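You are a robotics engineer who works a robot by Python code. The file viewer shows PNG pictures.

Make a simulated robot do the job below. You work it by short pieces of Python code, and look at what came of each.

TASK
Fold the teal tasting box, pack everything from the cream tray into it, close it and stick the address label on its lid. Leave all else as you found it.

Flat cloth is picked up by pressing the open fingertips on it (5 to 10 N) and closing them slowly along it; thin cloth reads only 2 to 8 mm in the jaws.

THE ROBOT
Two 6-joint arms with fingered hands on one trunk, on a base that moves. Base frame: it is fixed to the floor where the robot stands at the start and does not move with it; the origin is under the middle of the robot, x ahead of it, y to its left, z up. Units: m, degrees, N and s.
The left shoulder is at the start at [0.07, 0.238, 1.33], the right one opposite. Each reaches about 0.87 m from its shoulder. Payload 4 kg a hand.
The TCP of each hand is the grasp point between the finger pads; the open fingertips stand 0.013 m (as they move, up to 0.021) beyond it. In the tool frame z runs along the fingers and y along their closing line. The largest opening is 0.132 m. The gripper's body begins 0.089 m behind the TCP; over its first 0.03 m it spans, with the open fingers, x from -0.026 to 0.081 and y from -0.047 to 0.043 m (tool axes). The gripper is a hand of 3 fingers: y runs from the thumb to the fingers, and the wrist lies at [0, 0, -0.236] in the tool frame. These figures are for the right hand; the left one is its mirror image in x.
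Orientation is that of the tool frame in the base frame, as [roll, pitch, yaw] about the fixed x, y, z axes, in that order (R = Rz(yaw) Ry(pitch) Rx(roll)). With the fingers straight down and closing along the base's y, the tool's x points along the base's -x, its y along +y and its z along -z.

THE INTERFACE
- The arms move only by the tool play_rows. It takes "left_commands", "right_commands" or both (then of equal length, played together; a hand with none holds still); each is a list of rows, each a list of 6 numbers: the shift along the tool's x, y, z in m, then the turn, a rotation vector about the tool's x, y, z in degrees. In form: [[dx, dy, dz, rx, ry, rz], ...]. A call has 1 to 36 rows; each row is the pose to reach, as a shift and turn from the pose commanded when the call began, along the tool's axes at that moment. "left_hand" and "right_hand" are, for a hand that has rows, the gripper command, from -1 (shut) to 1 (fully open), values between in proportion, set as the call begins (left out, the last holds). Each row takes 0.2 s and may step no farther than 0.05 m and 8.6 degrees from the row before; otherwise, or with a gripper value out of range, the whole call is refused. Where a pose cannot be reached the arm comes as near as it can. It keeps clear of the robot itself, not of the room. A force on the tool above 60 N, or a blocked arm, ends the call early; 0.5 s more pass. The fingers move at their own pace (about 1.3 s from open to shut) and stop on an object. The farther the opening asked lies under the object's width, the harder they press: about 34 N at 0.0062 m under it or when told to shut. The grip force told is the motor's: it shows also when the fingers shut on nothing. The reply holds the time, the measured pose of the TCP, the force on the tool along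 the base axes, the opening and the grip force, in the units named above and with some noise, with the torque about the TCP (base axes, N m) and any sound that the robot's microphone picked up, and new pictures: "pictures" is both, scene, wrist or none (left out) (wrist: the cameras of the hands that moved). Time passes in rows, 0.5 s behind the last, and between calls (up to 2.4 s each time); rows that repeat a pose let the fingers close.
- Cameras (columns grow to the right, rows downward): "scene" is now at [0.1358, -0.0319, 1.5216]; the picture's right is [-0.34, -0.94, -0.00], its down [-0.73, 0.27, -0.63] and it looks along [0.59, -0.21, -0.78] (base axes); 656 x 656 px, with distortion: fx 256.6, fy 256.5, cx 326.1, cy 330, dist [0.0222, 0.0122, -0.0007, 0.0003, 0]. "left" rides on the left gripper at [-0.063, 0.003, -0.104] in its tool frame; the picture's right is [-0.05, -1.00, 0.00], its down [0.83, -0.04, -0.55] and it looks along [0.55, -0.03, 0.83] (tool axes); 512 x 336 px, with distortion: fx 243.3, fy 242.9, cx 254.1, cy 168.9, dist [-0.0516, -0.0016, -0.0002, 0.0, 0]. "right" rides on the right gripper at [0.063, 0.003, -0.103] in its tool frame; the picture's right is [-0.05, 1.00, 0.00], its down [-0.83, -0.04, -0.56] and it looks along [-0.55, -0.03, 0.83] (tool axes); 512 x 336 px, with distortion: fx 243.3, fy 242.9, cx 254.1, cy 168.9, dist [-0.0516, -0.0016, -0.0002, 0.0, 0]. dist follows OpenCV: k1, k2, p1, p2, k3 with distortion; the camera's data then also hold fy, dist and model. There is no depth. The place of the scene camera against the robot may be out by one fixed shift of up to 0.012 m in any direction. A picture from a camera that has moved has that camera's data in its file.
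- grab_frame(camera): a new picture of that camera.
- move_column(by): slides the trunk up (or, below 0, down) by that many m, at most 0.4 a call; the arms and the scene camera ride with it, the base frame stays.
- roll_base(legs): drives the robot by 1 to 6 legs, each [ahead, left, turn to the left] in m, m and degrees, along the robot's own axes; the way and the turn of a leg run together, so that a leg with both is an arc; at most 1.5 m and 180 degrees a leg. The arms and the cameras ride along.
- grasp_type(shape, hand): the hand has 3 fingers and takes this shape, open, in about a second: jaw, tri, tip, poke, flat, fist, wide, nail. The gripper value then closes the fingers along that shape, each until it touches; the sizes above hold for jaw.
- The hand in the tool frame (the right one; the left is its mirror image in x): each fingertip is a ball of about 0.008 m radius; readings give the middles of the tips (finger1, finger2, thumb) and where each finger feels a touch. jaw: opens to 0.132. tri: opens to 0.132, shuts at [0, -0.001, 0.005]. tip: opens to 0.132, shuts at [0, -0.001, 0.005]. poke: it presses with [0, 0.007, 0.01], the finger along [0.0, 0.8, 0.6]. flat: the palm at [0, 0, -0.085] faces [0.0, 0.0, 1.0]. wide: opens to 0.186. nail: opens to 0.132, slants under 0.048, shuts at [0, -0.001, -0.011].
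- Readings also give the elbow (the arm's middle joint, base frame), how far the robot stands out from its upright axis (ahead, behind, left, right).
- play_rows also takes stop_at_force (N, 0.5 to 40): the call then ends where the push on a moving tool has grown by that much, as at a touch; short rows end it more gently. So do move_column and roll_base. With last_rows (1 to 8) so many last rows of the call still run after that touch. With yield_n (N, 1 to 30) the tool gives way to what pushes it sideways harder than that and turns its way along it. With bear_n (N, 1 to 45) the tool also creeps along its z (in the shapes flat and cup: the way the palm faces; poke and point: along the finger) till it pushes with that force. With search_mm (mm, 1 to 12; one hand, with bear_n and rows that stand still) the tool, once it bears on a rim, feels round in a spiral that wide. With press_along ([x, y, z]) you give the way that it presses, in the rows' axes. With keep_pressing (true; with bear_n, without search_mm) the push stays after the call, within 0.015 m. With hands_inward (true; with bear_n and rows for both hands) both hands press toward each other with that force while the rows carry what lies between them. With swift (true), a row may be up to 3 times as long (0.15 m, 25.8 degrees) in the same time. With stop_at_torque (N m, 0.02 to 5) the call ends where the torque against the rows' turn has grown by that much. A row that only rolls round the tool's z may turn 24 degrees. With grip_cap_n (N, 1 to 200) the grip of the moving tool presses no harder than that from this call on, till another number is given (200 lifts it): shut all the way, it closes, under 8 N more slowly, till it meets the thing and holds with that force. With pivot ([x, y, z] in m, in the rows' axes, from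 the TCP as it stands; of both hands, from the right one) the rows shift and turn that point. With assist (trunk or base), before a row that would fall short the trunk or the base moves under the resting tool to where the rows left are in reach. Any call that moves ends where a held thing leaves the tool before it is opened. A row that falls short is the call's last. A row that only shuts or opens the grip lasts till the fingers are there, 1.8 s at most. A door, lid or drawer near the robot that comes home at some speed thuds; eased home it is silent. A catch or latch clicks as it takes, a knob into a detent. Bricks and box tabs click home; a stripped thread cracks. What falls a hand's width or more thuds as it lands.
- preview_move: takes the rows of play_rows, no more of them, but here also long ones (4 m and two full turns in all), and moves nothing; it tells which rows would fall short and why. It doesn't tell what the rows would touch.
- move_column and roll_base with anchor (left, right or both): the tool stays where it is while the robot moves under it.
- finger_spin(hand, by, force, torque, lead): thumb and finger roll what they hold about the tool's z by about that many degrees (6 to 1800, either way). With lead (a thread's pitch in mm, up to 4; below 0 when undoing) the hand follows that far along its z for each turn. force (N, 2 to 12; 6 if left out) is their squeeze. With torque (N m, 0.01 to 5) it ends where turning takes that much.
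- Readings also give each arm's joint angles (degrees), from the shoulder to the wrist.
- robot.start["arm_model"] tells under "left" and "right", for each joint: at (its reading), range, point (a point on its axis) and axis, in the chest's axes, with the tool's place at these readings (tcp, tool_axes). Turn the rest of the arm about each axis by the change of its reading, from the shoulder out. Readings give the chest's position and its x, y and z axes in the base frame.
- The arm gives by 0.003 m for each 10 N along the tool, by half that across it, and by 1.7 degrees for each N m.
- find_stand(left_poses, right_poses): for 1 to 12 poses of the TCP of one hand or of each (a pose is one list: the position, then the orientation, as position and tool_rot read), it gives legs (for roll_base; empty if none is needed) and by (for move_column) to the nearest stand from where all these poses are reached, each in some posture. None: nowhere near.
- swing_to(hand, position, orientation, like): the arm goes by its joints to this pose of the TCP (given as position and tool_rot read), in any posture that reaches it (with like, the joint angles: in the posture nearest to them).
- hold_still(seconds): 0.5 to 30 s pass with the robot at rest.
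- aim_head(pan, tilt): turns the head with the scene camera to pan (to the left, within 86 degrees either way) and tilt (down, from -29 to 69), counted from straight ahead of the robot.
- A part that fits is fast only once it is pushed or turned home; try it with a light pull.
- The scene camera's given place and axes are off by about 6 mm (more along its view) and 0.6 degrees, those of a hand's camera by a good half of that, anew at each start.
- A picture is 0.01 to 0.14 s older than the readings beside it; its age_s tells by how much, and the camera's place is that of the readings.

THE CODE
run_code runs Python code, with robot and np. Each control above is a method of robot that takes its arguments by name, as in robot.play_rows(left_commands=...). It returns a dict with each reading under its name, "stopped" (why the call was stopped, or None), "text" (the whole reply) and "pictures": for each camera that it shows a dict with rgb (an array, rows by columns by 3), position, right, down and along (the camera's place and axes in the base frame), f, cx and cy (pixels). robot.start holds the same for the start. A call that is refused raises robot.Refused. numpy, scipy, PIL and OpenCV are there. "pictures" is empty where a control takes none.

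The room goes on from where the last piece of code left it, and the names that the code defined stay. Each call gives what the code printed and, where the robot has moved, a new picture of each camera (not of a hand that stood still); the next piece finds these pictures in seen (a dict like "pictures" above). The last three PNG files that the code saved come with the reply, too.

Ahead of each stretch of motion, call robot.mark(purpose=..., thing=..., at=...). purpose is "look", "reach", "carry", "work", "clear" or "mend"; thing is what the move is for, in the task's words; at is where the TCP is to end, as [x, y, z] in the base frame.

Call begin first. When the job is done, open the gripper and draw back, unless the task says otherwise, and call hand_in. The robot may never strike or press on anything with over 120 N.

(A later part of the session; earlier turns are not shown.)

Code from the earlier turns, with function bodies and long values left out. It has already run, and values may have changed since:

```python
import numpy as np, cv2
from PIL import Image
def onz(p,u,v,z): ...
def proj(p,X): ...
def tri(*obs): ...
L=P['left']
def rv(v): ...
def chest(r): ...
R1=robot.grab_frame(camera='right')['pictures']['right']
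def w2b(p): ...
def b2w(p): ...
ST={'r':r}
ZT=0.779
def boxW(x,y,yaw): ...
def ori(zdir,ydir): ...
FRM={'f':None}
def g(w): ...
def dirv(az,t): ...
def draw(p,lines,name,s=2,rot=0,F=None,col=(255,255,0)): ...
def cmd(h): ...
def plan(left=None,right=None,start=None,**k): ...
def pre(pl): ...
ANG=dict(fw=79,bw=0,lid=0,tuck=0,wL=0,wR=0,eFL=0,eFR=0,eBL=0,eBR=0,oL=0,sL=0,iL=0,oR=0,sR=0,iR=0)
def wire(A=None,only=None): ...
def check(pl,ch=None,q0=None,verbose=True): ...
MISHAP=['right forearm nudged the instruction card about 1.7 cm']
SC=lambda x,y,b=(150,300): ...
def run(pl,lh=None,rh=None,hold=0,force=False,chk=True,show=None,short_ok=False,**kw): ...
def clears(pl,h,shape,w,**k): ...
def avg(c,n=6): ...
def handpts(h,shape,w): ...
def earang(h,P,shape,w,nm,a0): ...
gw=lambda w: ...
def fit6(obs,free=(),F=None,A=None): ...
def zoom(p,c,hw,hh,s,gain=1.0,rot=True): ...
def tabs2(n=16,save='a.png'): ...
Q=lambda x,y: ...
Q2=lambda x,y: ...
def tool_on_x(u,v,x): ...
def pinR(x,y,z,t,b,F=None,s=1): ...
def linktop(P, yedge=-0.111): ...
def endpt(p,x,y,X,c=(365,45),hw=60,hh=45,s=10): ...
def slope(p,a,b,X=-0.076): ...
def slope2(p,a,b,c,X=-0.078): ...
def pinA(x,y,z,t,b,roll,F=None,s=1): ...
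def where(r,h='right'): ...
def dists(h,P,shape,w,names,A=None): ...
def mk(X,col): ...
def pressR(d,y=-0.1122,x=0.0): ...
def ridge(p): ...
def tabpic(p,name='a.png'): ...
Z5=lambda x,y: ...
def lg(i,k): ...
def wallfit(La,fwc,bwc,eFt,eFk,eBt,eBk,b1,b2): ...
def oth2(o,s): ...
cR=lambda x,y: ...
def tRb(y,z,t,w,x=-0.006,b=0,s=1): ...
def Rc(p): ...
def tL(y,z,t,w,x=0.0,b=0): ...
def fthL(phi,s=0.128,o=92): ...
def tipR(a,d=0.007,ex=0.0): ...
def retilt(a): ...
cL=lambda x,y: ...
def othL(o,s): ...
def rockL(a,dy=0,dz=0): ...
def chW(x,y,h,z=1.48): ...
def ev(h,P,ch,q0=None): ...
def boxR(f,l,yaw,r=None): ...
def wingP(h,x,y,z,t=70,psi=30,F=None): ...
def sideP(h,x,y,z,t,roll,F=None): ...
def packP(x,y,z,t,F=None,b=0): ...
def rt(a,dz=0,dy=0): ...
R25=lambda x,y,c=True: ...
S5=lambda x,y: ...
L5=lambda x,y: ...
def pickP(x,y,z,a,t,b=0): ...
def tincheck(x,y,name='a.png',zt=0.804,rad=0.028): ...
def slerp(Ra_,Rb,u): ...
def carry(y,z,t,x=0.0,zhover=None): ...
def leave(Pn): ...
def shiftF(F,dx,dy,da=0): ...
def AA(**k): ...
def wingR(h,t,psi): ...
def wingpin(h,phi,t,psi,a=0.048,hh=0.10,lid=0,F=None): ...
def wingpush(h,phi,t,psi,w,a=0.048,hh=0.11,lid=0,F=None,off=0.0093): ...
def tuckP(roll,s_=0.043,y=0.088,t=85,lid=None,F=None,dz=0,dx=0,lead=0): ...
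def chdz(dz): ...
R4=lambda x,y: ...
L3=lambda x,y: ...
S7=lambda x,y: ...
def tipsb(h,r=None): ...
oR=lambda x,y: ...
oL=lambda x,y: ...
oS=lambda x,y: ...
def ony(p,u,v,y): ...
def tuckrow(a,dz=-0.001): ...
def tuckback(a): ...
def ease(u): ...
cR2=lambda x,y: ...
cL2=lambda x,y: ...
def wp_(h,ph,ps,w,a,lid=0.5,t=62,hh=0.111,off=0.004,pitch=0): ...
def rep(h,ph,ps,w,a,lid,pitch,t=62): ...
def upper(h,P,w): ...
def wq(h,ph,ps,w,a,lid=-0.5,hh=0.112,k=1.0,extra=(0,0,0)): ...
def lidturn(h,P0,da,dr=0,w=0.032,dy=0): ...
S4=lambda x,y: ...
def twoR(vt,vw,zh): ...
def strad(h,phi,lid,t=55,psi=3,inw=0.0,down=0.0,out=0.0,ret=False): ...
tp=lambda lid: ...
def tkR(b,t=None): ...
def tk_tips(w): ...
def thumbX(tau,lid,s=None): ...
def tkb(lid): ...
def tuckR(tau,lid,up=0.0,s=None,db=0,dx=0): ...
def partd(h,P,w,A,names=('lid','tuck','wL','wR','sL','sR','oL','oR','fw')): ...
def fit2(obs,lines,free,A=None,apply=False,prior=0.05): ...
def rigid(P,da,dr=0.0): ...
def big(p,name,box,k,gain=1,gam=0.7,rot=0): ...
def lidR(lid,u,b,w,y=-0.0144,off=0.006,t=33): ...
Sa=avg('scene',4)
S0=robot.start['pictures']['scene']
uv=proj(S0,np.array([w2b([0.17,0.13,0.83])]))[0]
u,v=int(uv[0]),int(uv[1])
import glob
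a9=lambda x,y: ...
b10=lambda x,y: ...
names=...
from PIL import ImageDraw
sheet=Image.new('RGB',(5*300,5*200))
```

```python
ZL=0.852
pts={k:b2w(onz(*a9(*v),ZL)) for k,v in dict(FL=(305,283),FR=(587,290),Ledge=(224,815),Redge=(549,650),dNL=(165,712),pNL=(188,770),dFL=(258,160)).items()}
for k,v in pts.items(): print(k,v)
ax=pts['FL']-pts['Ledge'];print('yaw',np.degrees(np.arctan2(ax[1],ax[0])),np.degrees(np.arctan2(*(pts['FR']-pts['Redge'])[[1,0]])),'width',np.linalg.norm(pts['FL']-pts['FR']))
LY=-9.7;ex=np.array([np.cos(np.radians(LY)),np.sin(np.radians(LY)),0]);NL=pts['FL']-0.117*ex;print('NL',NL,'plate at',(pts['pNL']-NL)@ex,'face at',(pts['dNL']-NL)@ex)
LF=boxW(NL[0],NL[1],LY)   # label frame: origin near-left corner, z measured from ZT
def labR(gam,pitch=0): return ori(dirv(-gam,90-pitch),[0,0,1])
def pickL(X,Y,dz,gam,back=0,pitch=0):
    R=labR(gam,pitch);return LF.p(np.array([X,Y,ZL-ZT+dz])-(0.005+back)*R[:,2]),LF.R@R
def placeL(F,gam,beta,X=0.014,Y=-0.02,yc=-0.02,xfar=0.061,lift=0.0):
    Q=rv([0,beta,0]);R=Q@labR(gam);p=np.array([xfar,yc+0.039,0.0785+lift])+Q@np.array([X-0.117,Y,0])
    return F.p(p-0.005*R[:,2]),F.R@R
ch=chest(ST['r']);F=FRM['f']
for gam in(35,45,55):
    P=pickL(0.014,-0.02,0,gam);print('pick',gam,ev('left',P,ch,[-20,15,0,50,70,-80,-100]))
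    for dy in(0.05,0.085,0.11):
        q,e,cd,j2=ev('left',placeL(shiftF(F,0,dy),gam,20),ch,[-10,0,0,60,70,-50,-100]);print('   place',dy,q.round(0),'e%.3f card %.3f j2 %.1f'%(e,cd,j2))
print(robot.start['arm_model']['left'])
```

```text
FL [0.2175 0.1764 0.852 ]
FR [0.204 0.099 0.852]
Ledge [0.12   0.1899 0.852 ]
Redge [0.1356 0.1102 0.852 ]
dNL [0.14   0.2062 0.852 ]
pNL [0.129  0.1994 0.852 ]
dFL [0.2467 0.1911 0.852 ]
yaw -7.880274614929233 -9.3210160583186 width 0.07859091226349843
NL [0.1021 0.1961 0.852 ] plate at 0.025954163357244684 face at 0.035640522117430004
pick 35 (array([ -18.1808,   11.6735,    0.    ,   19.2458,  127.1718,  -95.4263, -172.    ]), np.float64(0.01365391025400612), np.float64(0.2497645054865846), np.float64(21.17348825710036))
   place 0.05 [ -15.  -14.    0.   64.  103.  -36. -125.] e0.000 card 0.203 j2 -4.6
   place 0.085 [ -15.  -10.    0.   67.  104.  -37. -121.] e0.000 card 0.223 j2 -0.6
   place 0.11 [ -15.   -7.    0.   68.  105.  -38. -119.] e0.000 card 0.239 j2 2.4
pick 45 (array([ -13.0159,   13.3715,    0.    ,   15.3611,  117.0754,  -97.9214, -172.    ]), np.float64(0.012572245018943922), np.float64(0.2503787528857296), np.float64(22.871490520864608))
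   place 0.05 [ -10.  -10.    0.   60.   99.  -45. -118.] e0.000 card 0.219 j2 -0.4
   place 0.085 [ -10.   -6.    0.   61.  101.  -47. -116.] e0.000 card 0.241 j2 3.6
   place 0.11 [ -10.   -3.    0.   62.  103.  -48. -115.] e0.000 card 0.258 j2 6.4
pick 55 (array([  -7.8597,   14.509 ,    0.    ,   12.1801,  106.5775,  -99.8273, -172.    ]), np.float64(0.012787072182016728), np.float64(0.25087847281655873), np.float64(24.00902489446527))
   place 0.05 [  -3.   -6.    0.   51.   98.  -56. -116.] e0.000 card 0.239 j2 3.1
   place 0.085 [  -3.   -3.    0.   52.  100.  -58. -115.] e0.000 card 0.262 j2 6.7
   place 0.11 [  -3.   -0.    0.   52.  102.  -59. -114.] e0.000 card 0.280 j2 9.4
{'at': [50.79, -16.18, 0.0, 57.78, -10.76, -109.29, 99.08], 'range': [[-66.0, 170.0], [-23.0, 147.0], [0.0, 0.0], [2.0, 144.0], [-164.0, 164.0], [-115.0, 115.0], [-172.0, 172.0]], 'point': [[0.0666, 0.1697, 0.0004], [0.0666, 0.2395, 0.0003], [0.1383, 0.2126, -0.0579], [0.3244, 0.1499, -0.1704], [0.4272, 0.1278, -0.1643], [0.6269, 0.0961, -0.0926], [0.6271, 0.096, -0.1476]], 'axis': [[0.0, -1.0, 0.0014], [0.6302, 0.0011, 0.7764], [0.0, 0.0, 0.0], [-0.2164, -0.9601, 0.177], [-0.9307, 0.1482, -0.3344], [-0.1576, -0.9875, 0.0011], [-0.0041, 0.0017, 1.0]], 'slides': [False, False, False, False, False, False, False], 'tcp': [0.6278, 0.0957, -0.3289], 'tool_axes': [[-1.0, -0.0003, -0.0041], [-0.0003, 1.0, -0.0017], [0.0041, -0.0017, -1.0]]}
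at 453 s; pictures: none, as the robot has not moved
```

```python
c5=lambda x,y:(L,330+(x+.5)/5-.5,(y+.5)/5-.5)
print('label NL by L',b2w(onz(*c5(717,633),ZL)),'disp bottom NL',b2w(onz(*c5(560,377),0.781)),'plate',b2w(onz(*c5(760,515),ZL)))
X,e=tri(c5(717,633),b10(387,611));print(b2w(X),e)
X,e=tri(c5(760,515),a9(188,770));print(b2w(X),e)
for dz in(-0.05,-0.08,-0.12):
  for gam in(45,55):
    for pitch in(0,8):
        P=pickL(0.014,-0.02,0,gam,pitch=pitch);q,e,cd,j2=ev('left',P,chdz(dz),[-20,15,0,50,70,-80,-100]);print(dz,gam,pitch,q.round(0),'e%.3f j2 %.1f'%(e,j2))
print(ST['r']['stands out'],ST['r']['right_elbow'],ST['r']['left_elbow'])
```

```text
label NL by L [0.1038 0.189  0.852 ] disp bottom NL [0.1418 0.2058 0.781 ] plate [0.1306 0.1983 0.852 ]
[0.1021 0.183  0.8457] [0.0006, 0.0006]
[0.1299 0.1992 0.8528] [0.0008, 0.0008]
-0.05 45 0 [ -29.   15.    0.   46.  123.  -93. -160.] e0.000 j2 24.8
-0.05 45 8 [ -38.   17.    0.   62.  123.  -80. -153.] e0.000 j2 26.6
-0.05 55 0 [ -25.   17.    0.   45.  115.  -96. -156.] e0.000 j2 26.2
-0.05 55 8 [ -34.   19.    0.   62.  114.  -85. -150.] e0.000 j2 28.2
-0.08 45 0 [ -37.   17.    0.   60.  126.  -88. -154.] e0.000 j2 26.6
-0.08 45 8 [ -44.   19.    0.   73.  125.  -77. -149.] e0.000 j2 28.8
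-0.08 55 0 [ -33.   19.    0.   60.  118.  -93. -150.] e0.000 j2 28.1
-0.08 55 8 [ -40.   21.    0.   73.  117.  -82. -145.] e0.000 j2 30.5
-0.12 45 0 [ -45.   20.    0.   75.  130.  -83. -150.] e0.000 j2 29.5
-0.12 45 8 [ -51.   23.    0.   85.  128.  -72. -146.] e0.000 j2 32.2
-0.12 55 0 [ -41.   22.    0.   74.  122.  -88. -145.] e0.000 j2 31.3
-0.12 55 8 [ -47.   25.    0.   85.  120.  -77. -141.] e0.000 j2 34.3
[0.474, 0.268, 0.362, 0.296] [0.5958, -0.5592, 1.1702] [0.628, -0.0561, 1.1792]
at 453 s; pictures: none, as the robot has not moved
```

```python
LF=boxW(0.103,0.193,-9.3)
for dz in(0,-0.03):
  for gam in(45,52):
    for pitch in(5,8,12):
        P=pickL(0.014,-0.02,0,gam,pitch=pitch);q,e,cd,j2=ev('left',P,chdz(dz),[-20,15,0,50,70,-80,-100]);print(dz,gam,pitch,q.round(0),'e%.3f j2 %.1f'%(e,j2))
def pressR(x,y,z,t=45,b=0,w=0.002,F=None):
    F=F or FRM['f'];R=tkR(b,t);return F.p(np.array([x,y,z])-R@np.array([-0.012,w/2+0.008,0.005])),F.R@R
Fs=shiftF(F,0,0.085)
for dz in(0,-0.03,-0.05):
    for x,y,t,b in((0.045,-0.03,42,0),(0,-0.02,45,-5),(-0.045,-0.02,45,-10),(-0.045,0.005,50,-10)):
        q,e,cd,j2=ev('right',pressR(x,y,0.086,t,b,F=Fs),chdz(dz),[0,0,0,70,40,-70,0]);print(dz,x,y,t,b,q.round(0),'e%.3f card %.3f j2 %.1f'%(e,cd,j2))
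```

```text
0 45 5 [ -16.   13.    0.   22.  118.  -94. -170.] e0.000 j2 22.8
0 45 8 [ -24.   14.    0.   36.  119.  -87. -164.] e0.000 j2 23.4
0 45 12 [ -30.   15.    0.   47.  119.  -80. -159.] e0.000 j2 24.0
0 52 5 [ -13.   14.    0.   21.  111.  -95. -169.] e0.000 j2 23.7
0 52 8 [ -21.   15.    0.   36.  113.  -89. -162.] e0.000 j2 24.3
0 52 12 [ -27.   16.    0.   47.  113.  -83. -157.] e0.000 j2 25.1
-0.03 45 5 [ -30.   15.    0.   47.  122.  -87. -159.] e0.000 j2 24.4
-0.03 45 8 [ -33.   16.    0.   54.  122.  -82. -157.] e0.000 j2 25.0
-0.03 45 12 [ -37.   16.    0.   61.  120.  -76. -153.] e0.000 j2 25.8
-0.03 52 5 [ -27.   16.    0.   47.  116.  -90. -157.] e0.000 j2 25.5
-0.03 52 8 [ -31.   17.    0.   53.  115.  -85. -154.] e0.000 j2 26.1
-0.03 52 12 [ -34.   17.    0.   61.  114.  -80. -151.] e0.000 j2 26.9
0 0.045 -0.03 42 0 [ 21.  -6.   0.  46.  39. -68. -11.] e0.000 card 0.115 j2 3.4
0 0 -0.02 45 -5 [ 14.  -7.   0.  53.  41. -73.  -8.] e0.000 card 0.087 j2 2.7
0 -0.045 -0.02 45 -10 [  8.  -7.   0.  61.  39. -78.  -3.] e0.000 card 0.064 j2 2.1
0 -0.045 0.005 50 -10 [ 10.  -8.   0.  56.  44. -76.  -6.] e0.000 card 0.067 j2 1.3
-0.03 0.045 -0.03 42 0 [ 17.  -7.   0.  57.  37. -74.  -6.] e0.000 card 0.078 j2 2.7
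-0.03 0 -0.02 45 -5 [ 11.  -7.   0.  63.  39. -79.  -3.] e0.000 card 0.051 j2 2.1
-0.03 -0.045 -0.02 45 -10 [  6.  -8.   0.  70.  38. -83.   1.] e0.000 card 0.030 j2 1.4
-0.03 -0.045 0.005 50 -10 [  6.  -9.   0.  66.  42. -81.  -2.] e0.000 card 0.032 j2 0.5
-0.05 0.045 -0.03 42 0 [ 16.  -7.   0.  63.  36. -78.  -3.] e0.000 card 0.058 j2 2.3
-0.05 0 -0.02 45 -5 [ 10.  -8.   0.  69.  38. -82.  -1.] e0.000 card 0.030 j2 1.7
-0.05 -0.045 -0.02 45 -10 [  4.  -9.   0.  75.  37. -87.   3.] e0.000 card 0.009 j2 0.9
-0.05 -0.045 0.005 50 -10 [  5. -10.   0.  72.  41. -84.   1.] e0.000 card 0.010 j2 -0.1
at 453 s; pictures: none, as the robot has not moved
```

```python
F=FRM['f'];p0,R0=cmd('right');ff=np.array([-0.012,0.0486,0.0066]);X0=F.inv(p0+R0@ff);print(X0,F.inv(tipsb('right')[1]),F.inv(p0))
def dragP(dy,dz,t): R=tkR(4,t);return F.p(X0+[0,dy,dz]-R@ff),F.R@R
N=7
rr=[dragP(0,-0.0016,33)]+[dragP(0.079*ease(i/N),-0.0016,33+9*ease(i/N)) for i in range(1,N+1)]
rr+=[dragP(0.079,0.002,42),dragP(0.075,0.015,42),dragP(0.06,0.04,42),dragP(0.04,0.06,42),dragP(0.03,0.066,42)]
Pp=pickL(0.014,-0.02,0.04,48,back=0.05,pitch=8);pL,RL=cmd('left');print(b2w(pL),b2w(Pp[0]))
ll=plan(left=[(w2b([0.38,0.25,0.955]),slerp(RL,Pp[1],0.2)),(w2b([0.15,0.265,0.945]),slerp(RL,Pp[1],0.8)),Pp],n=len(rr),rad=0.05)['left']
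pl={'left':ll,'right':rr};check(pl);print(pre(pl))
H,N_=handpts('left','jaw',0.045)
for P in ll:
    X=np.array([LF.inv(P[0]+P[1]@v) for v in H[:,:3]]);lo,hi=np.array([0.0,-0.1,0]),np.array([0.15,0.021,0.074])
    d=np.linalg.norm(np.maximum(0,np.maximum(lo-X,X-hi)),axis=1)-H[:,3];print(b2w(P[0]),'disp %.3f'%d.min(),'lowest z %.3f'%((X[:,2]-H[:,3]).min()+ZT))
```

```text
[-0.002  -0.0146  0.0814] [-0.0011 -0.014   0.0832] [-0.0515 -0.0079  0.0891]
[0.452  0.1684 0.9266] [0.0842 0.2168 0.8997]
left 13 rows ikerr 0.000 card 0.287 rods 0.150 q [ -35.   21.    0.   54.  124.  -87. -156.] j2margin 19 j4min 54 |j5|max 126 |j6| 76-87 |j7|max 156
right 13 rows ikerr 0.000 card 0.041 rods 0.299 q [ -4.  -4.   0.  89.  38. -81.  -4.] j2margin 0 j4min 70 |j5|max 38 |j6| 69-81 |j7|max 12
[]
[0.4395 0.1826 0.9315] disp 0.147 lowest z 0.888
[0.4168 0.2083 0.9405] disp 0.143 lowest z 0.896
[0.3917 0.2319 0.9484] disp 0.138 lowest z 0.903
[0.3604 0.2477 0.9527] disp 0.125 lowest z 0.906
[0.3256 0.2536 0.9526] disp 0.107 lowest z 0.905
[0.2902 0.2559 0.9511] disp 0.092 lowest z 0.902
[0.2548 0.2582 0.9496] disp 0.086 lowest z 0.899
[0.2195 0.2605 0.948 ] disp 0.082 lowest z 0.897
[0.1841 0.2621 0.9459] disp 0.078 lowest z 0.893
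[0.15   0.2568 0.9384] disp 0.065 lowest z 0.885
[0.1206 0.2432 0.9245] disp 0.043 lowest z 0.870
[0.0954 0.2251 0.9074] disp 0.020 lowest z 0.852
[0.0842 0.2168 0.8997] disp 0.019 lowest z 0.844
at 453 s; pictures: scene
```

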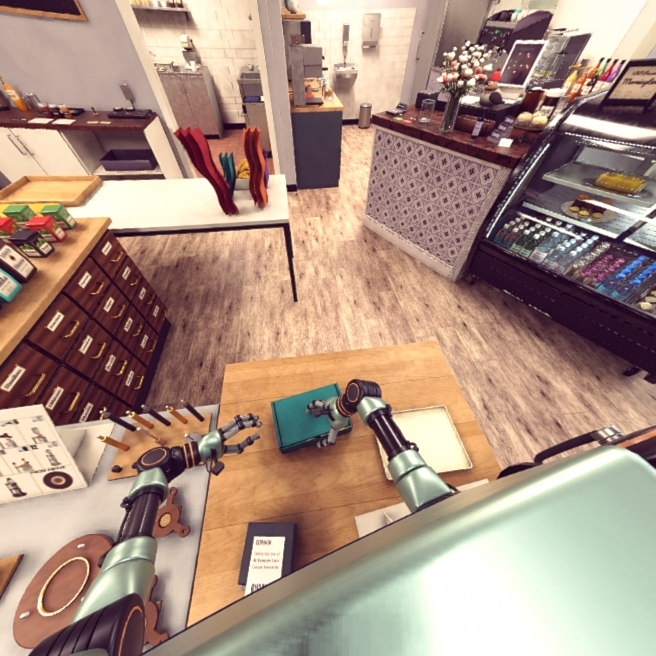

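```python
rr=[dragP(0,-0.0016,33)]+[dragP(0.079*ease(i/N),-0.0016,33+13*ease(i/N)) for i in range(1,N+1)]
rr+=[dragP(0.079,0.002,46),dragP(0.075,0.015,46),dragP(0.06,0.038,45),dragP(0.04,0.055,44),dragP(0.028,0.062,43),dragP(0.025,0.063,43)]
Pp=pickL(0.014,-0.02,0.04,48,back=0.055,pitch=8)
ll=plan(left=[(w2b([0.38,0.25,0.955]),slerp(RL,Pp[1],0.2)),(w2b([0.12,0.272,0.94]),slerp(RL,Pp[1],0.85)),Pp],n=len(rr),rad=0.05)['left']
pl={'left':ll,'right':rr};check(pl)
robot.mark(purpose='carry',thing='closed tasting box, slid left into reach of the hand that fetches the address label',at=[float(v) for v in rr[7][0]])
r=run(pl,lh=g(0.032),force=True)
FRM['f']=shiftF(F,0,0.075);F=FRM['f'];ANG.update(lid=92.5,tuck=90,wL=88,wR=88)
Lb=avg('left',3);Rb_=avg('right',3);Sb=avg('scene',3)
W_=wire(ANG,('lid','fw','oL','oR'));draw(Rb_,W_,'b.png',2,180);draw(Sb,W_,'c.png',4);Image.open('c.png').crop([4*v for v in (150,350,450,640)]).save('c.png')
def labwire(p,name,k=2.5,z=None,rot=0):
    im=cv2.resize(p['rgb'],None,fx=k,fy=k,interpolation=cv2.INTER_CUBIC);z=(z or ZL)-ZT
    for poly in([(0,0),(.117,0),(.117,-.078),(0,-.078),(0,0)],[(.026,.011),(.036,.011)],[(.036,.02),(.146,.02),(.146,-.098),(.036,-.098),(.036,.02)]):
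        X=np.concatenate([np.linspace(LF.p([*a,z]),LF.p([*b,z]),12) for a,b in zip(poly,poly[1:])])
        uv=(proj(p,X)+.5)*k-.5;cv2.polylines(im,[np.round(uv).astype(np.int32)],False,(0,255,255),1,cv2.LINE_AA)
    Image.fromarray(im).save(name)
labwire(Lb,'a.png')
```

```text
left 14 rows ikerr 0.000 card 0.292 rods 0.149 q [ -35.   22.    0.   54.  124.  -87. -156.] j2margin 19 j4min 54 |j5|max 128 |j6| 76-87 |j7|max 156
right 14 rows ikerr 0.000 card 0.041 rods 0.300 q [ -4.  -3.   0.  88.  41. -81.  -5.] j2margin 2 j4min 67 |j5|max 42 |j6| 69-81 |j7|max 15
left p [-0.381   0.2775  0.1213] F [ 0.1 -0.9 -0.3] w 0.0322 g 0.1 tips [[-0.3883, 0.266, 0.1437], [-0.367, 0.2745, 0.1441], [-0.3812, 0.2774, 0.0956]]
right p [-0.0499  0.0148  0.1529] F [ 0.5  0.2 -0.2] w 0.0884 g 0.0 tips [[0.0021, 0.028, 0.1608], [0.0027, 0.0095, 0.1448], [-0.1027, 0.0171, 0.1462]]
   stops so far : 2, the hardest at 61 N
at 457 s; pictures: scene, right, left, b.png, c.png, a.png
```

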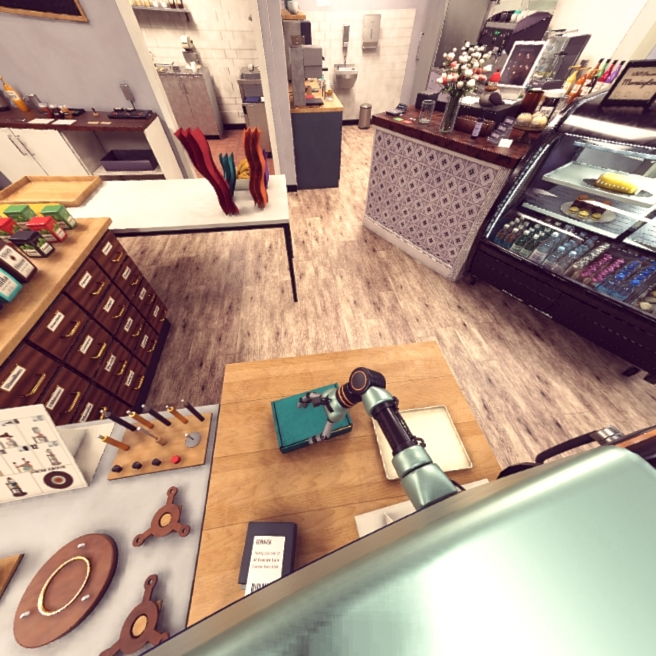

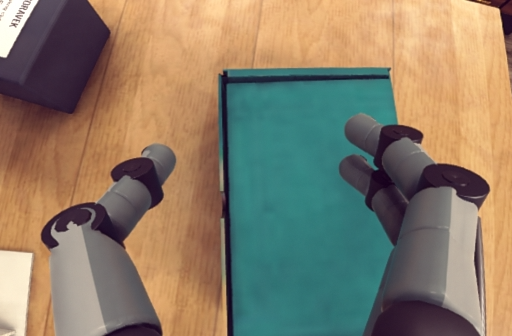

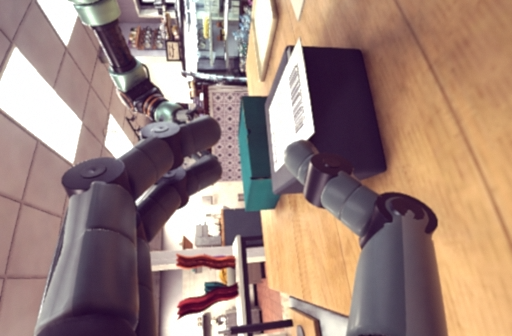

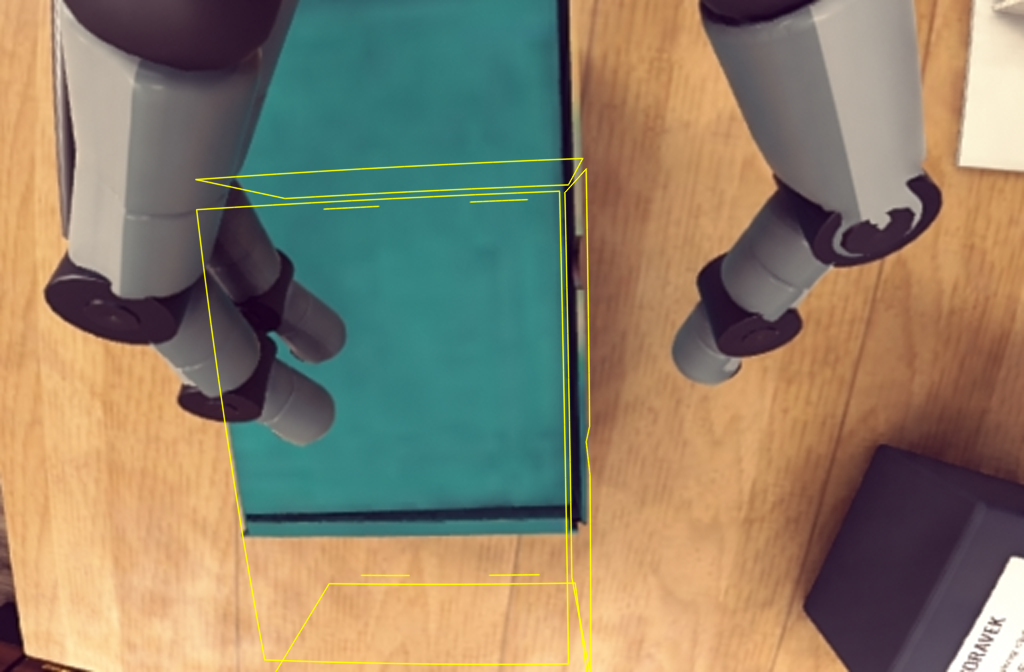

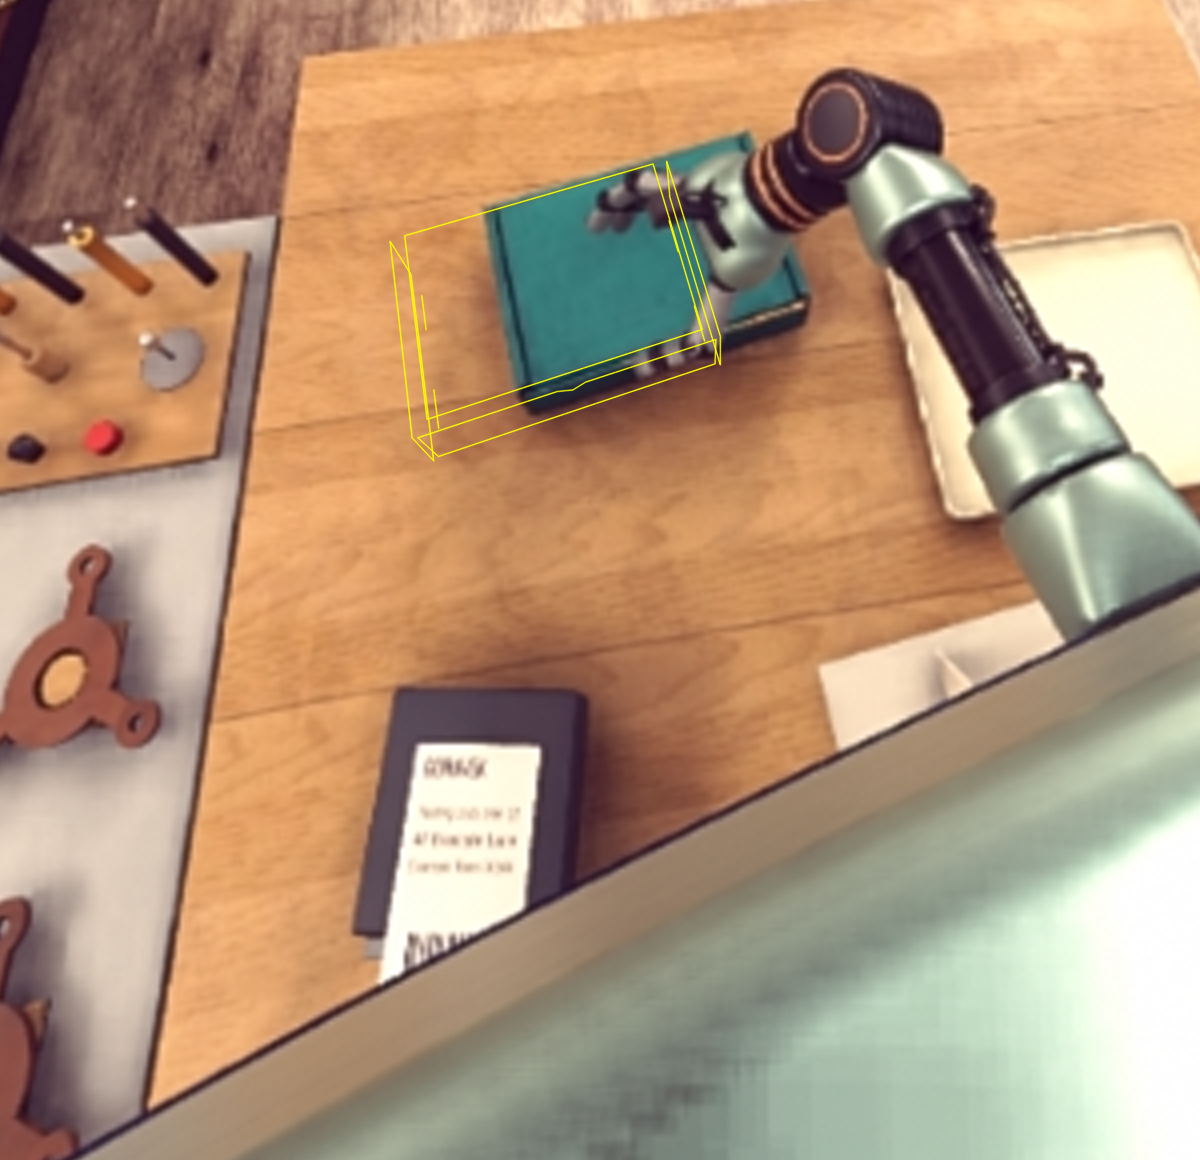

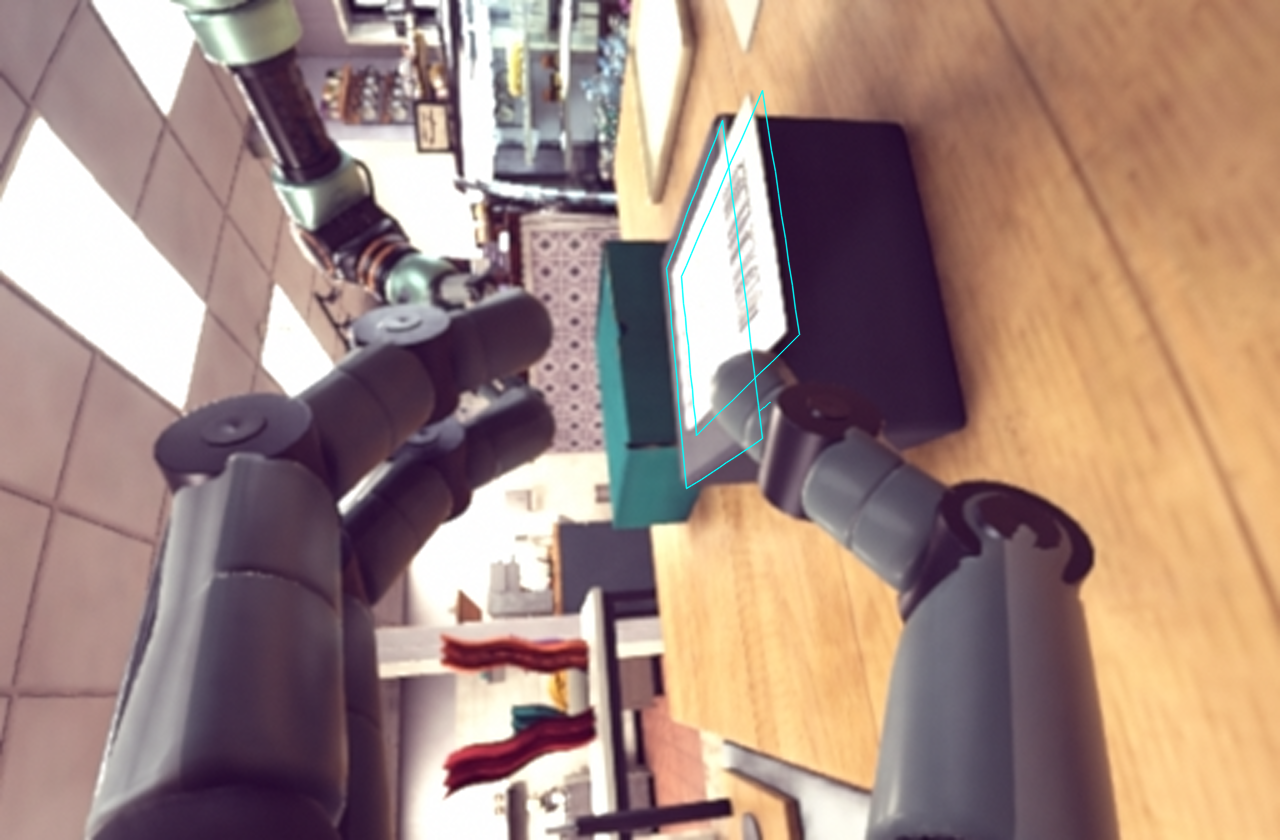

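```python
MISHAP.append('fingertip slid over the closed lid without moving the box; box then pushed from its side')
FRM['f']=shiftF(FRM['f'],0,-0.075);F=FRM['f']
obs=[(Rb_,cR2(243,534),'oL',(.077,-.078,-.001)),(Rb_,cR2(577,531),'oL',(.077,.076,-.001)),(Rb_,cR2(578,262),'fw',(.074,0)),
     (Sb,tuple(np.array(SC(484,206,(150,350)))-[.3,-.8]),'oL',(.077,-.078,-.001)),(Sb,tuple(np.array(SC(750,131,(150,350)))-[.3,-.8]),'oR',(.077,.078,-.001)),(Sb,tuple(np.array(SC(807,296,(150,350)))-[.3,-.8]),'oR',(.077,-.076,-.001))]
Fn=fit2(obs,[],(),apply=True);F=FRM['f']
WP=0.088
def pushP(y,z=0.042,t=48,lead=4.0):
    R=rv([0,0,-lead])@tkR(0,t);f1=R@np.array([0.012,WP/2+0.008,0.005]);th=R@np.array([0,-WP/2-0.0085,0.004])
    return F.p(np.array([0,y-max(f1[1],th[1]),z])),F.R@R,(f1,th)
for lead in(0,4,5,6): print(lead,pushP(-0.13,lead=lead)[2])
Pa=pushP(-0.142,lead=4.5)[:2];p0,R0=cmd('right')
ZL=0.8535;LF=boxW(0.104,0.194,-9.3)
Pq=pickL(0.014,-0.02,0.0,48,back=0.05,pitch=8)
pl=plan(right=[(F.p([-0.03,-0.08,0.135]),slerp(R0,Pa[1],0.5)),(F.p([-0.003,-0.155,0.10]),Pa[1]),Pa],left=[Pq],v=0.036,rad=0.025)
check(pl);clears(pl,'right','jaw',WP,thr=0.012)
check({'right':[pushP(y,lead=4.5)[:2] for y in np.linspace(-0.142,-0.05,5)]})
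```

```text
shift [-0.0008 -0.0074] dyaw 0.5 {} res [[3.6, -3.5], [-0.9, -3.0], [-1.3, 3.4], [1.0, 1.0], [1.7, -0.2], [3.4, 0.0]] W [0.5023 0.0014] 9.8
0 (array([0.052 , 0.0117, 0.0056]), array([-0.0525,  0.003 , -0.0027]))
4 (array([0.0527, 0.0081, 0.0056]), array([-0.0522,  0.0066, -0.0027]))
5 (array([0.0528, 0.0072, 0.0056]), array([-0.052 ,  0.0075, -0.0027]))
6 (array([0.0529, 0.0062, 0.0056]), array([-0.0519,  0.0084, -0.0027]))
left 8 rows ikerr 0.000 card 0.289 rods 0.471 q [ -22.   18.    0.   30.  118.  -93. -165.] j2margin 28 j4min 30 |j5|max 124 |j6| 88-93 |j7|max 165
right 8 rows ikerr 0.008 card 0.045 rods 0.361 q [ 29.  15.   0.  11.  69. -68. -45.] j2margin 10 j4min 11 |j5|max 69 |j6| 68-80 |j7|max 45
right 5 rows ikerr 0.008 card 0.131 rods 0.401 q [ 23.   7.   0.  25.  64. -65. -35.] j2margin 18 j4min 11 |j5|max 69 |j6| 65-68 |j7|max 45
at 457 s; pictures: none, as the robot has not moved
```

```python
def pushP(y,z=0.056,t=38,lead=7.5,b=5):
    R=rv([0,0,-lead])@tkR(b,t);f1=R@np.array([0.012,WP/2+0.008,0.005]);th=R@np.array([0,-WP/2-0.0085,0.004])
    return F.p(np.array([0,y-max(f1[1],th[1]),z])),F.R@R
Pa=pushP(-0.14);print([F.inv(Pa[0]+Pa[1]@np.array(t)).round(4) for t in ST['r']['right_fingertips']])
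pl=plan(right=[(F.p([-0.03,-0.08,0.135]),slerp(R0,Pa[1],0.5)),(F.p([-0.003,-0.158,0.108]),Pa[1]),Pa],left=[Pq],v=0.036,rad=0.025)
check(pl);clears(pl,'right','jaw',WP,thr=0.012)
robot.mark(purpose='reach',thing='right wall of the tasting box (right hand) and free corner of the address label (left hand)',at=[float(v) for v in Pa[0]])
r=run(pl)
Lb0=Lb;Lb=avg('left',3);labwire(Lb,'a.png')
Rb_=avg('right',2);draw(Rb_,wire(ANG,('lid','fw','oL','oR')),'b.png',2,180)
```

```text
[array([ 0.0533, -0.1429,  0.0637]), array([ 0.0514, -0.1626,  0.0494]), array([-0.0519, -0.1402,  0.0481])]
left 8 rows ikerr 0.000 card 0.289 rods 0.471 q [ -22.   18.    0.   30.  118.  -93. -165.] j2margin 28 j4min 30 |j5|max 124 |j6| 88-93 |j7|max 165
right 8 rows ikerr 0.000 card 0.045 rods 0.361 q [  9.  15.   0.  52.  59. -66. -22.] j2margin 10 j4min 52 |j5|max 59 |j6| 66-80 |j7|max 22
  row 8 oR-th0t 11
left p [-0.3745  0.2828  0.0814] F [ 0.1  0.5 -0.9] w 0.0322 g 0.1 tips [[-0.3818, 0.2713, 0.1038], [-0.3605, 0.2797, 0.1042], [-0.3747, 0.2827, 0.0557]]
right p [ 0.0002 -0.1494  0.055 ] F [ 0.3 -0.3 -0.5] w 0.0884 g 0.0 tips [[0.0535, -0.1431, 0.0629], [0.0516, -0.1628, 0.0486], [-0.0516, -0.1403, 0.0469]]
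   stops so far : 2, the hardest at 61 N
at 460 s; pictures: scene, right, left, a.png, b.png
```

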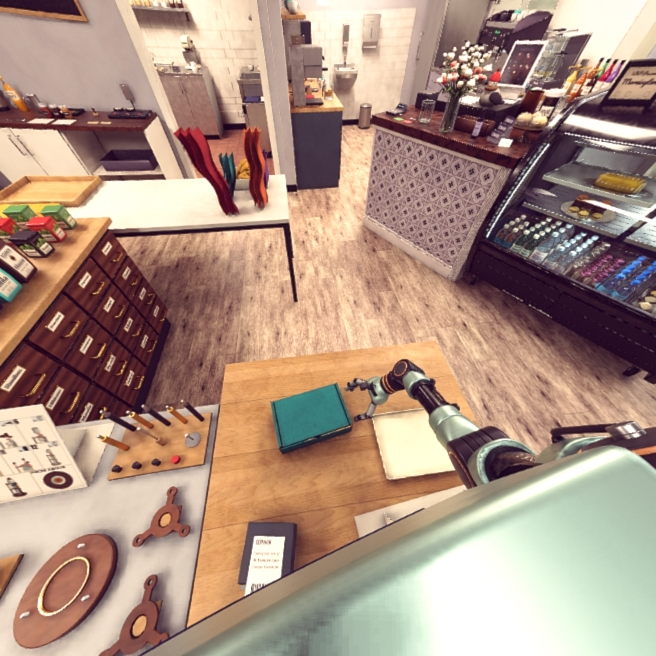

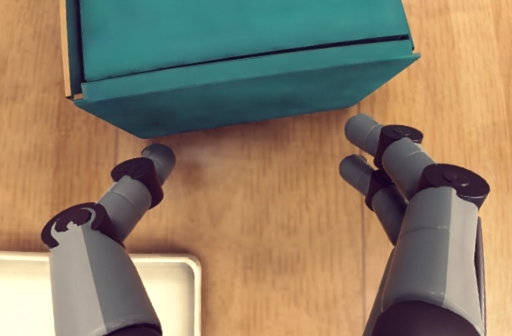

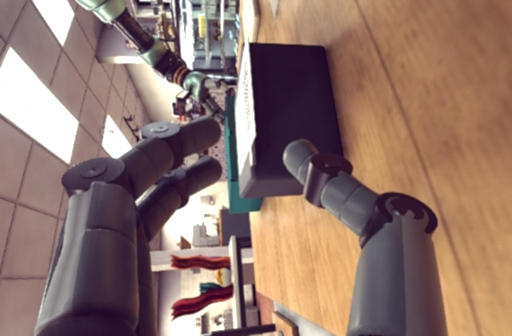

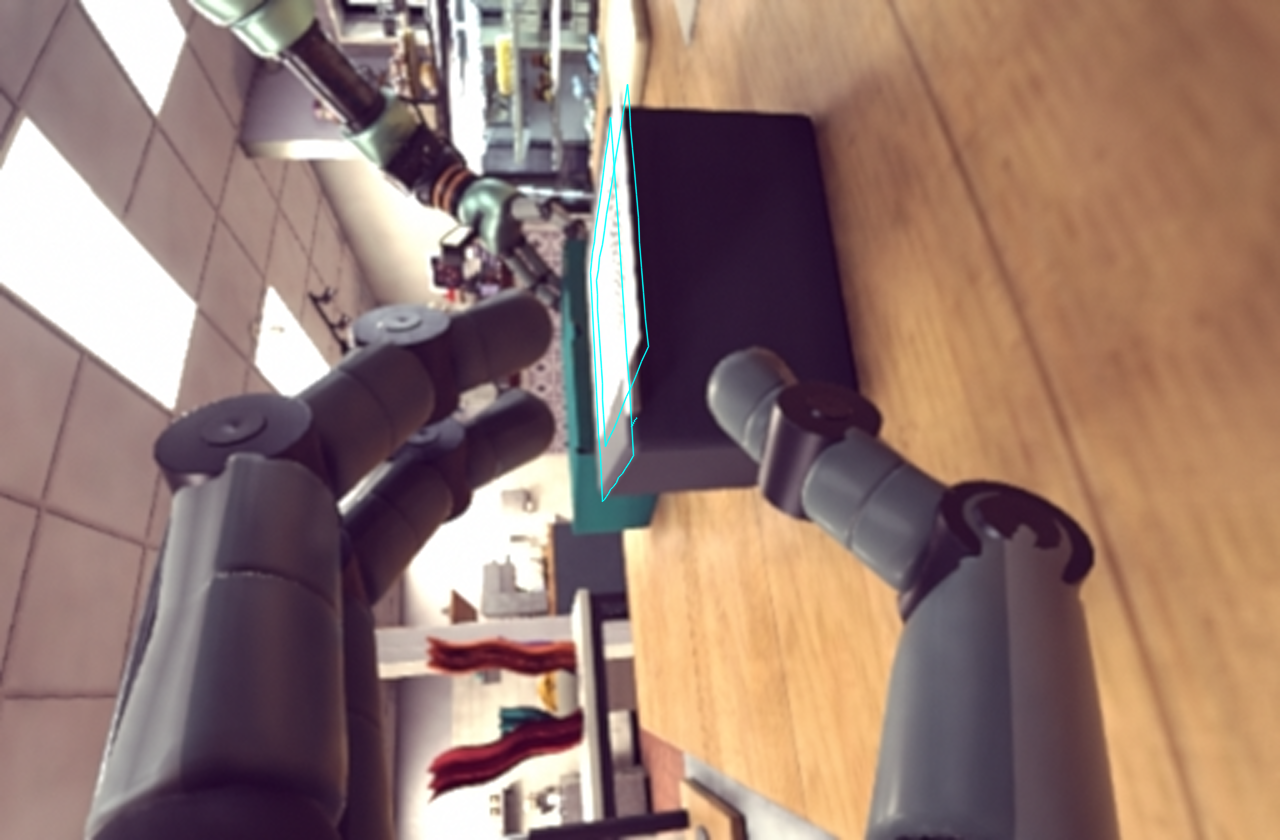

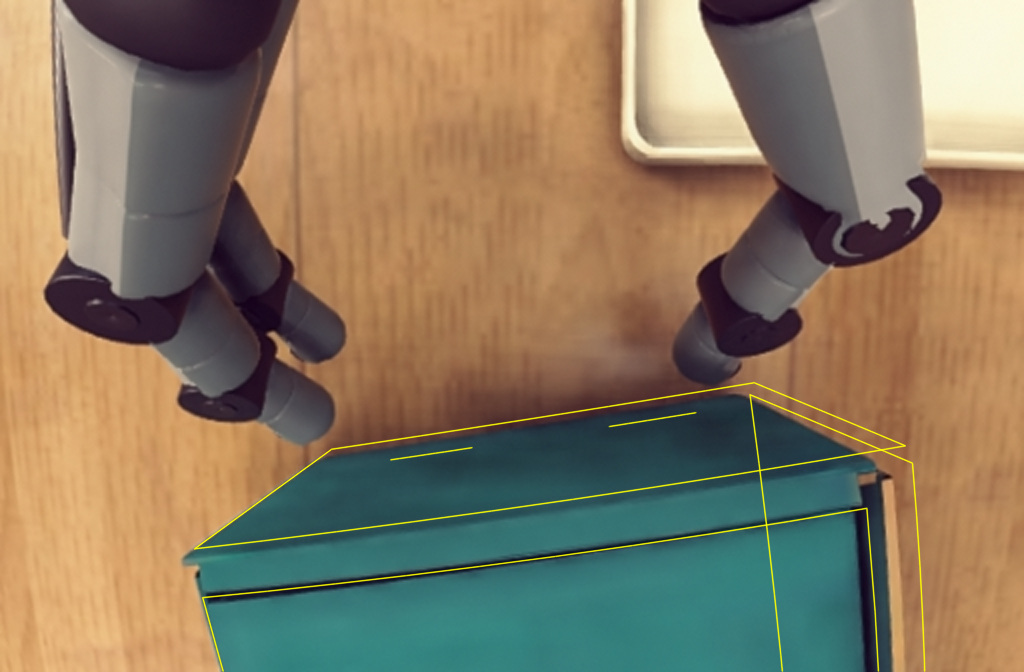

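```python
big(Lb,'a.png',(220,20,290,210),6,gam=1);big(Lb0,'b.png',(260,20,330,210),6,gam=1)
u25=lambda p,x,y:(p,(x+.5)/2.5-.5+2.3,(y+.5)/2.5-.5+2.0)
X,e=tri(u25(Lb0,787,337),u25(Lb,640,335));print(LF.inv(X),e)
X,e=tri(u25(Lb0,787,337),u25(Lb,640,335),c5(717,633));print(LF.inv(X),e)
X,e=tri(u25(Lb,640,335),c5(717,633));print(LF.inv(X),e)
print('bottom corner',LF.inv(onz(*u25(Lb0,964,425),0.781)),LF.inv(onz(*u25(Lb0,900,125),0.781)),LF.inv(onz(*u25(Lb,808,117),0.781)))
```

```text
[-0.0017  0.0003  0.0753] [0.0011, 0.0011]
[ 0.0006 -0.001   0.075 ] [0.0016, 0.0007, 0.0012]
[ 0.0007 -0.0021  0.075 ] [0.0004, 0.0004]
bottom corner [0.0328 0.0194 0.002 ] [ 0.0325 -0.0971  0.002 ] [ 0.0329 -0.0975  0.002 ]
at 460 s; pictures: a.png, b.png
```

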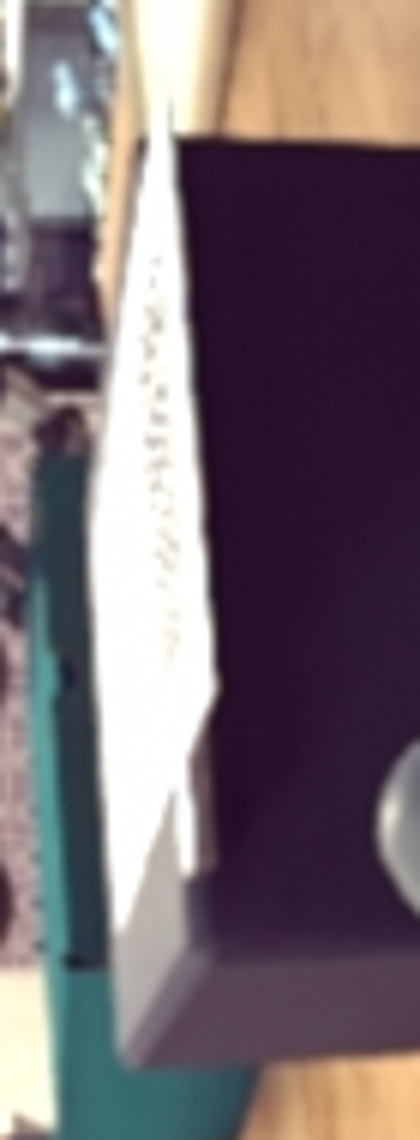

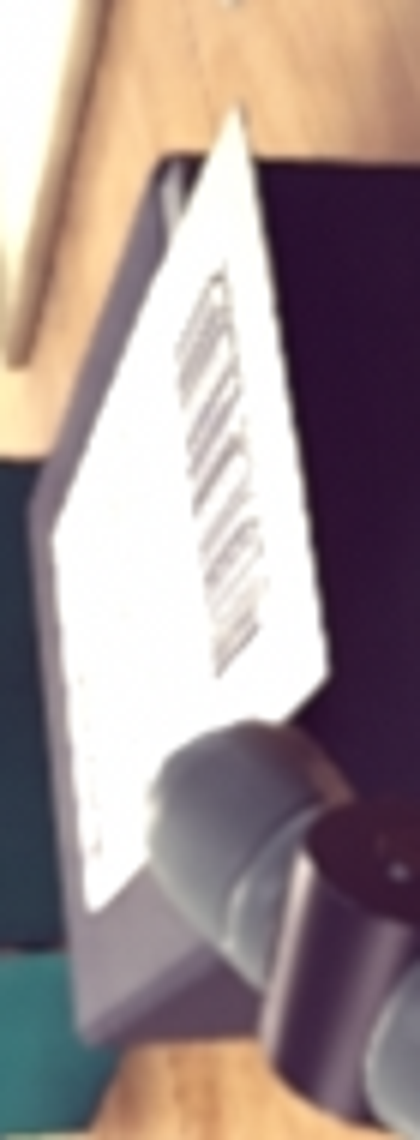

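```python
ZL=0.854
Pk=pickL(0.0135,-0.017,0.0,48,pitch=8)
N=7;rr=[pushP(-0.14+(0.088)*ease(i/N)) for i in range(1,N+1)]
Fs=shiftF(F,0,0.076,-2)
Ph=pressR(0.04,-0.105,0.145,42,0,F=Fs)
tail=plan(right=[(rr[-1][0]+F.R@[0,-0.016,0.012],rr[-1][1]),(Fs.p([0.02,-0.145,0.115]),slerp(rr[-1][1],Ph[1],0.5)),Ph],start={'right':rr[-1]},v=0.03,rad=0.015)['right']
rr+=tail
ll=plan(left=[Pk],n=6)['left'];ll+=[Pk]*(len(rr)-len(ll))
pl={'left':ll,'right':rr};check(pl);clears({'right':tail},'right','jaw',WP,thr=0.01,F=Fs)
robot.mark(purpose='work',thing='closed tasting box: push it left into reach of both hands',at=[float(v) for v in rr[N-1][0]])
r=run(pl)
FRM['f']=Fs;F=Fs
print([LF.inv(x).round(4) for x in tipsb('left')])
Lb=avg('left',3);labwire(Lb,'a.png')
Rb_=avg('right',3);Sb=avg('scene',3);W_=wire(ANG,('lid','fw','oL','oR'));draw(Rb_,W_,'b.png',2,180);draw(Sb,W_,'c.png',4);Image.open('c.png').crop([4*v for v in (150,350,450,640)]).save('c.png')
```

```text
left 13 rows ikerr 0.000 card 0.251 rods 0.460 q [ -23.   15.    0.   36.  117.  -88. -162.] j2margin 24 j4min 31 |j5|max 118 |j6| 88-93 |j7|max 165
right 13 rows ikerr 0.000 card 0.064 rods 0.362 q [ 12.   4.   0.  70.  46. -82.  -3.] j2margin 14 j4min 52 |j5|max 59 |j6| 63-82 |j7|max 22
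left p [-0.3561  0.2413  0.0757] F [-0.1  0.2  0.5] w 0.0322 g 0.1 tips [[-0.3635, 0.2298, 0.0982], [-0.3421, 0.2382, 0.0985], [-0.3564, 0.2412, 0.05]]
right p [ 0.0293 -0.0243  0.1551] F [ 0.5 -0.4  0. ] w 0.0873 g 0.0 tips [[0.0811, -0.0129, 0.1587], [0.0809, -0.0316, 0.1433], [-0.0237, -0.0202, 0.1522]]
   stops so far : 2, the hardest at 61 N
[array([ 0.0056, -0.0272,  0.0982]), array([ 0.023 , -0.0123,  0.0985]), array([ 0.0086, -0.0142,  0.05  ])]
at 463 s; pictures: scene, right, left, a.png, b.png, c.png
```

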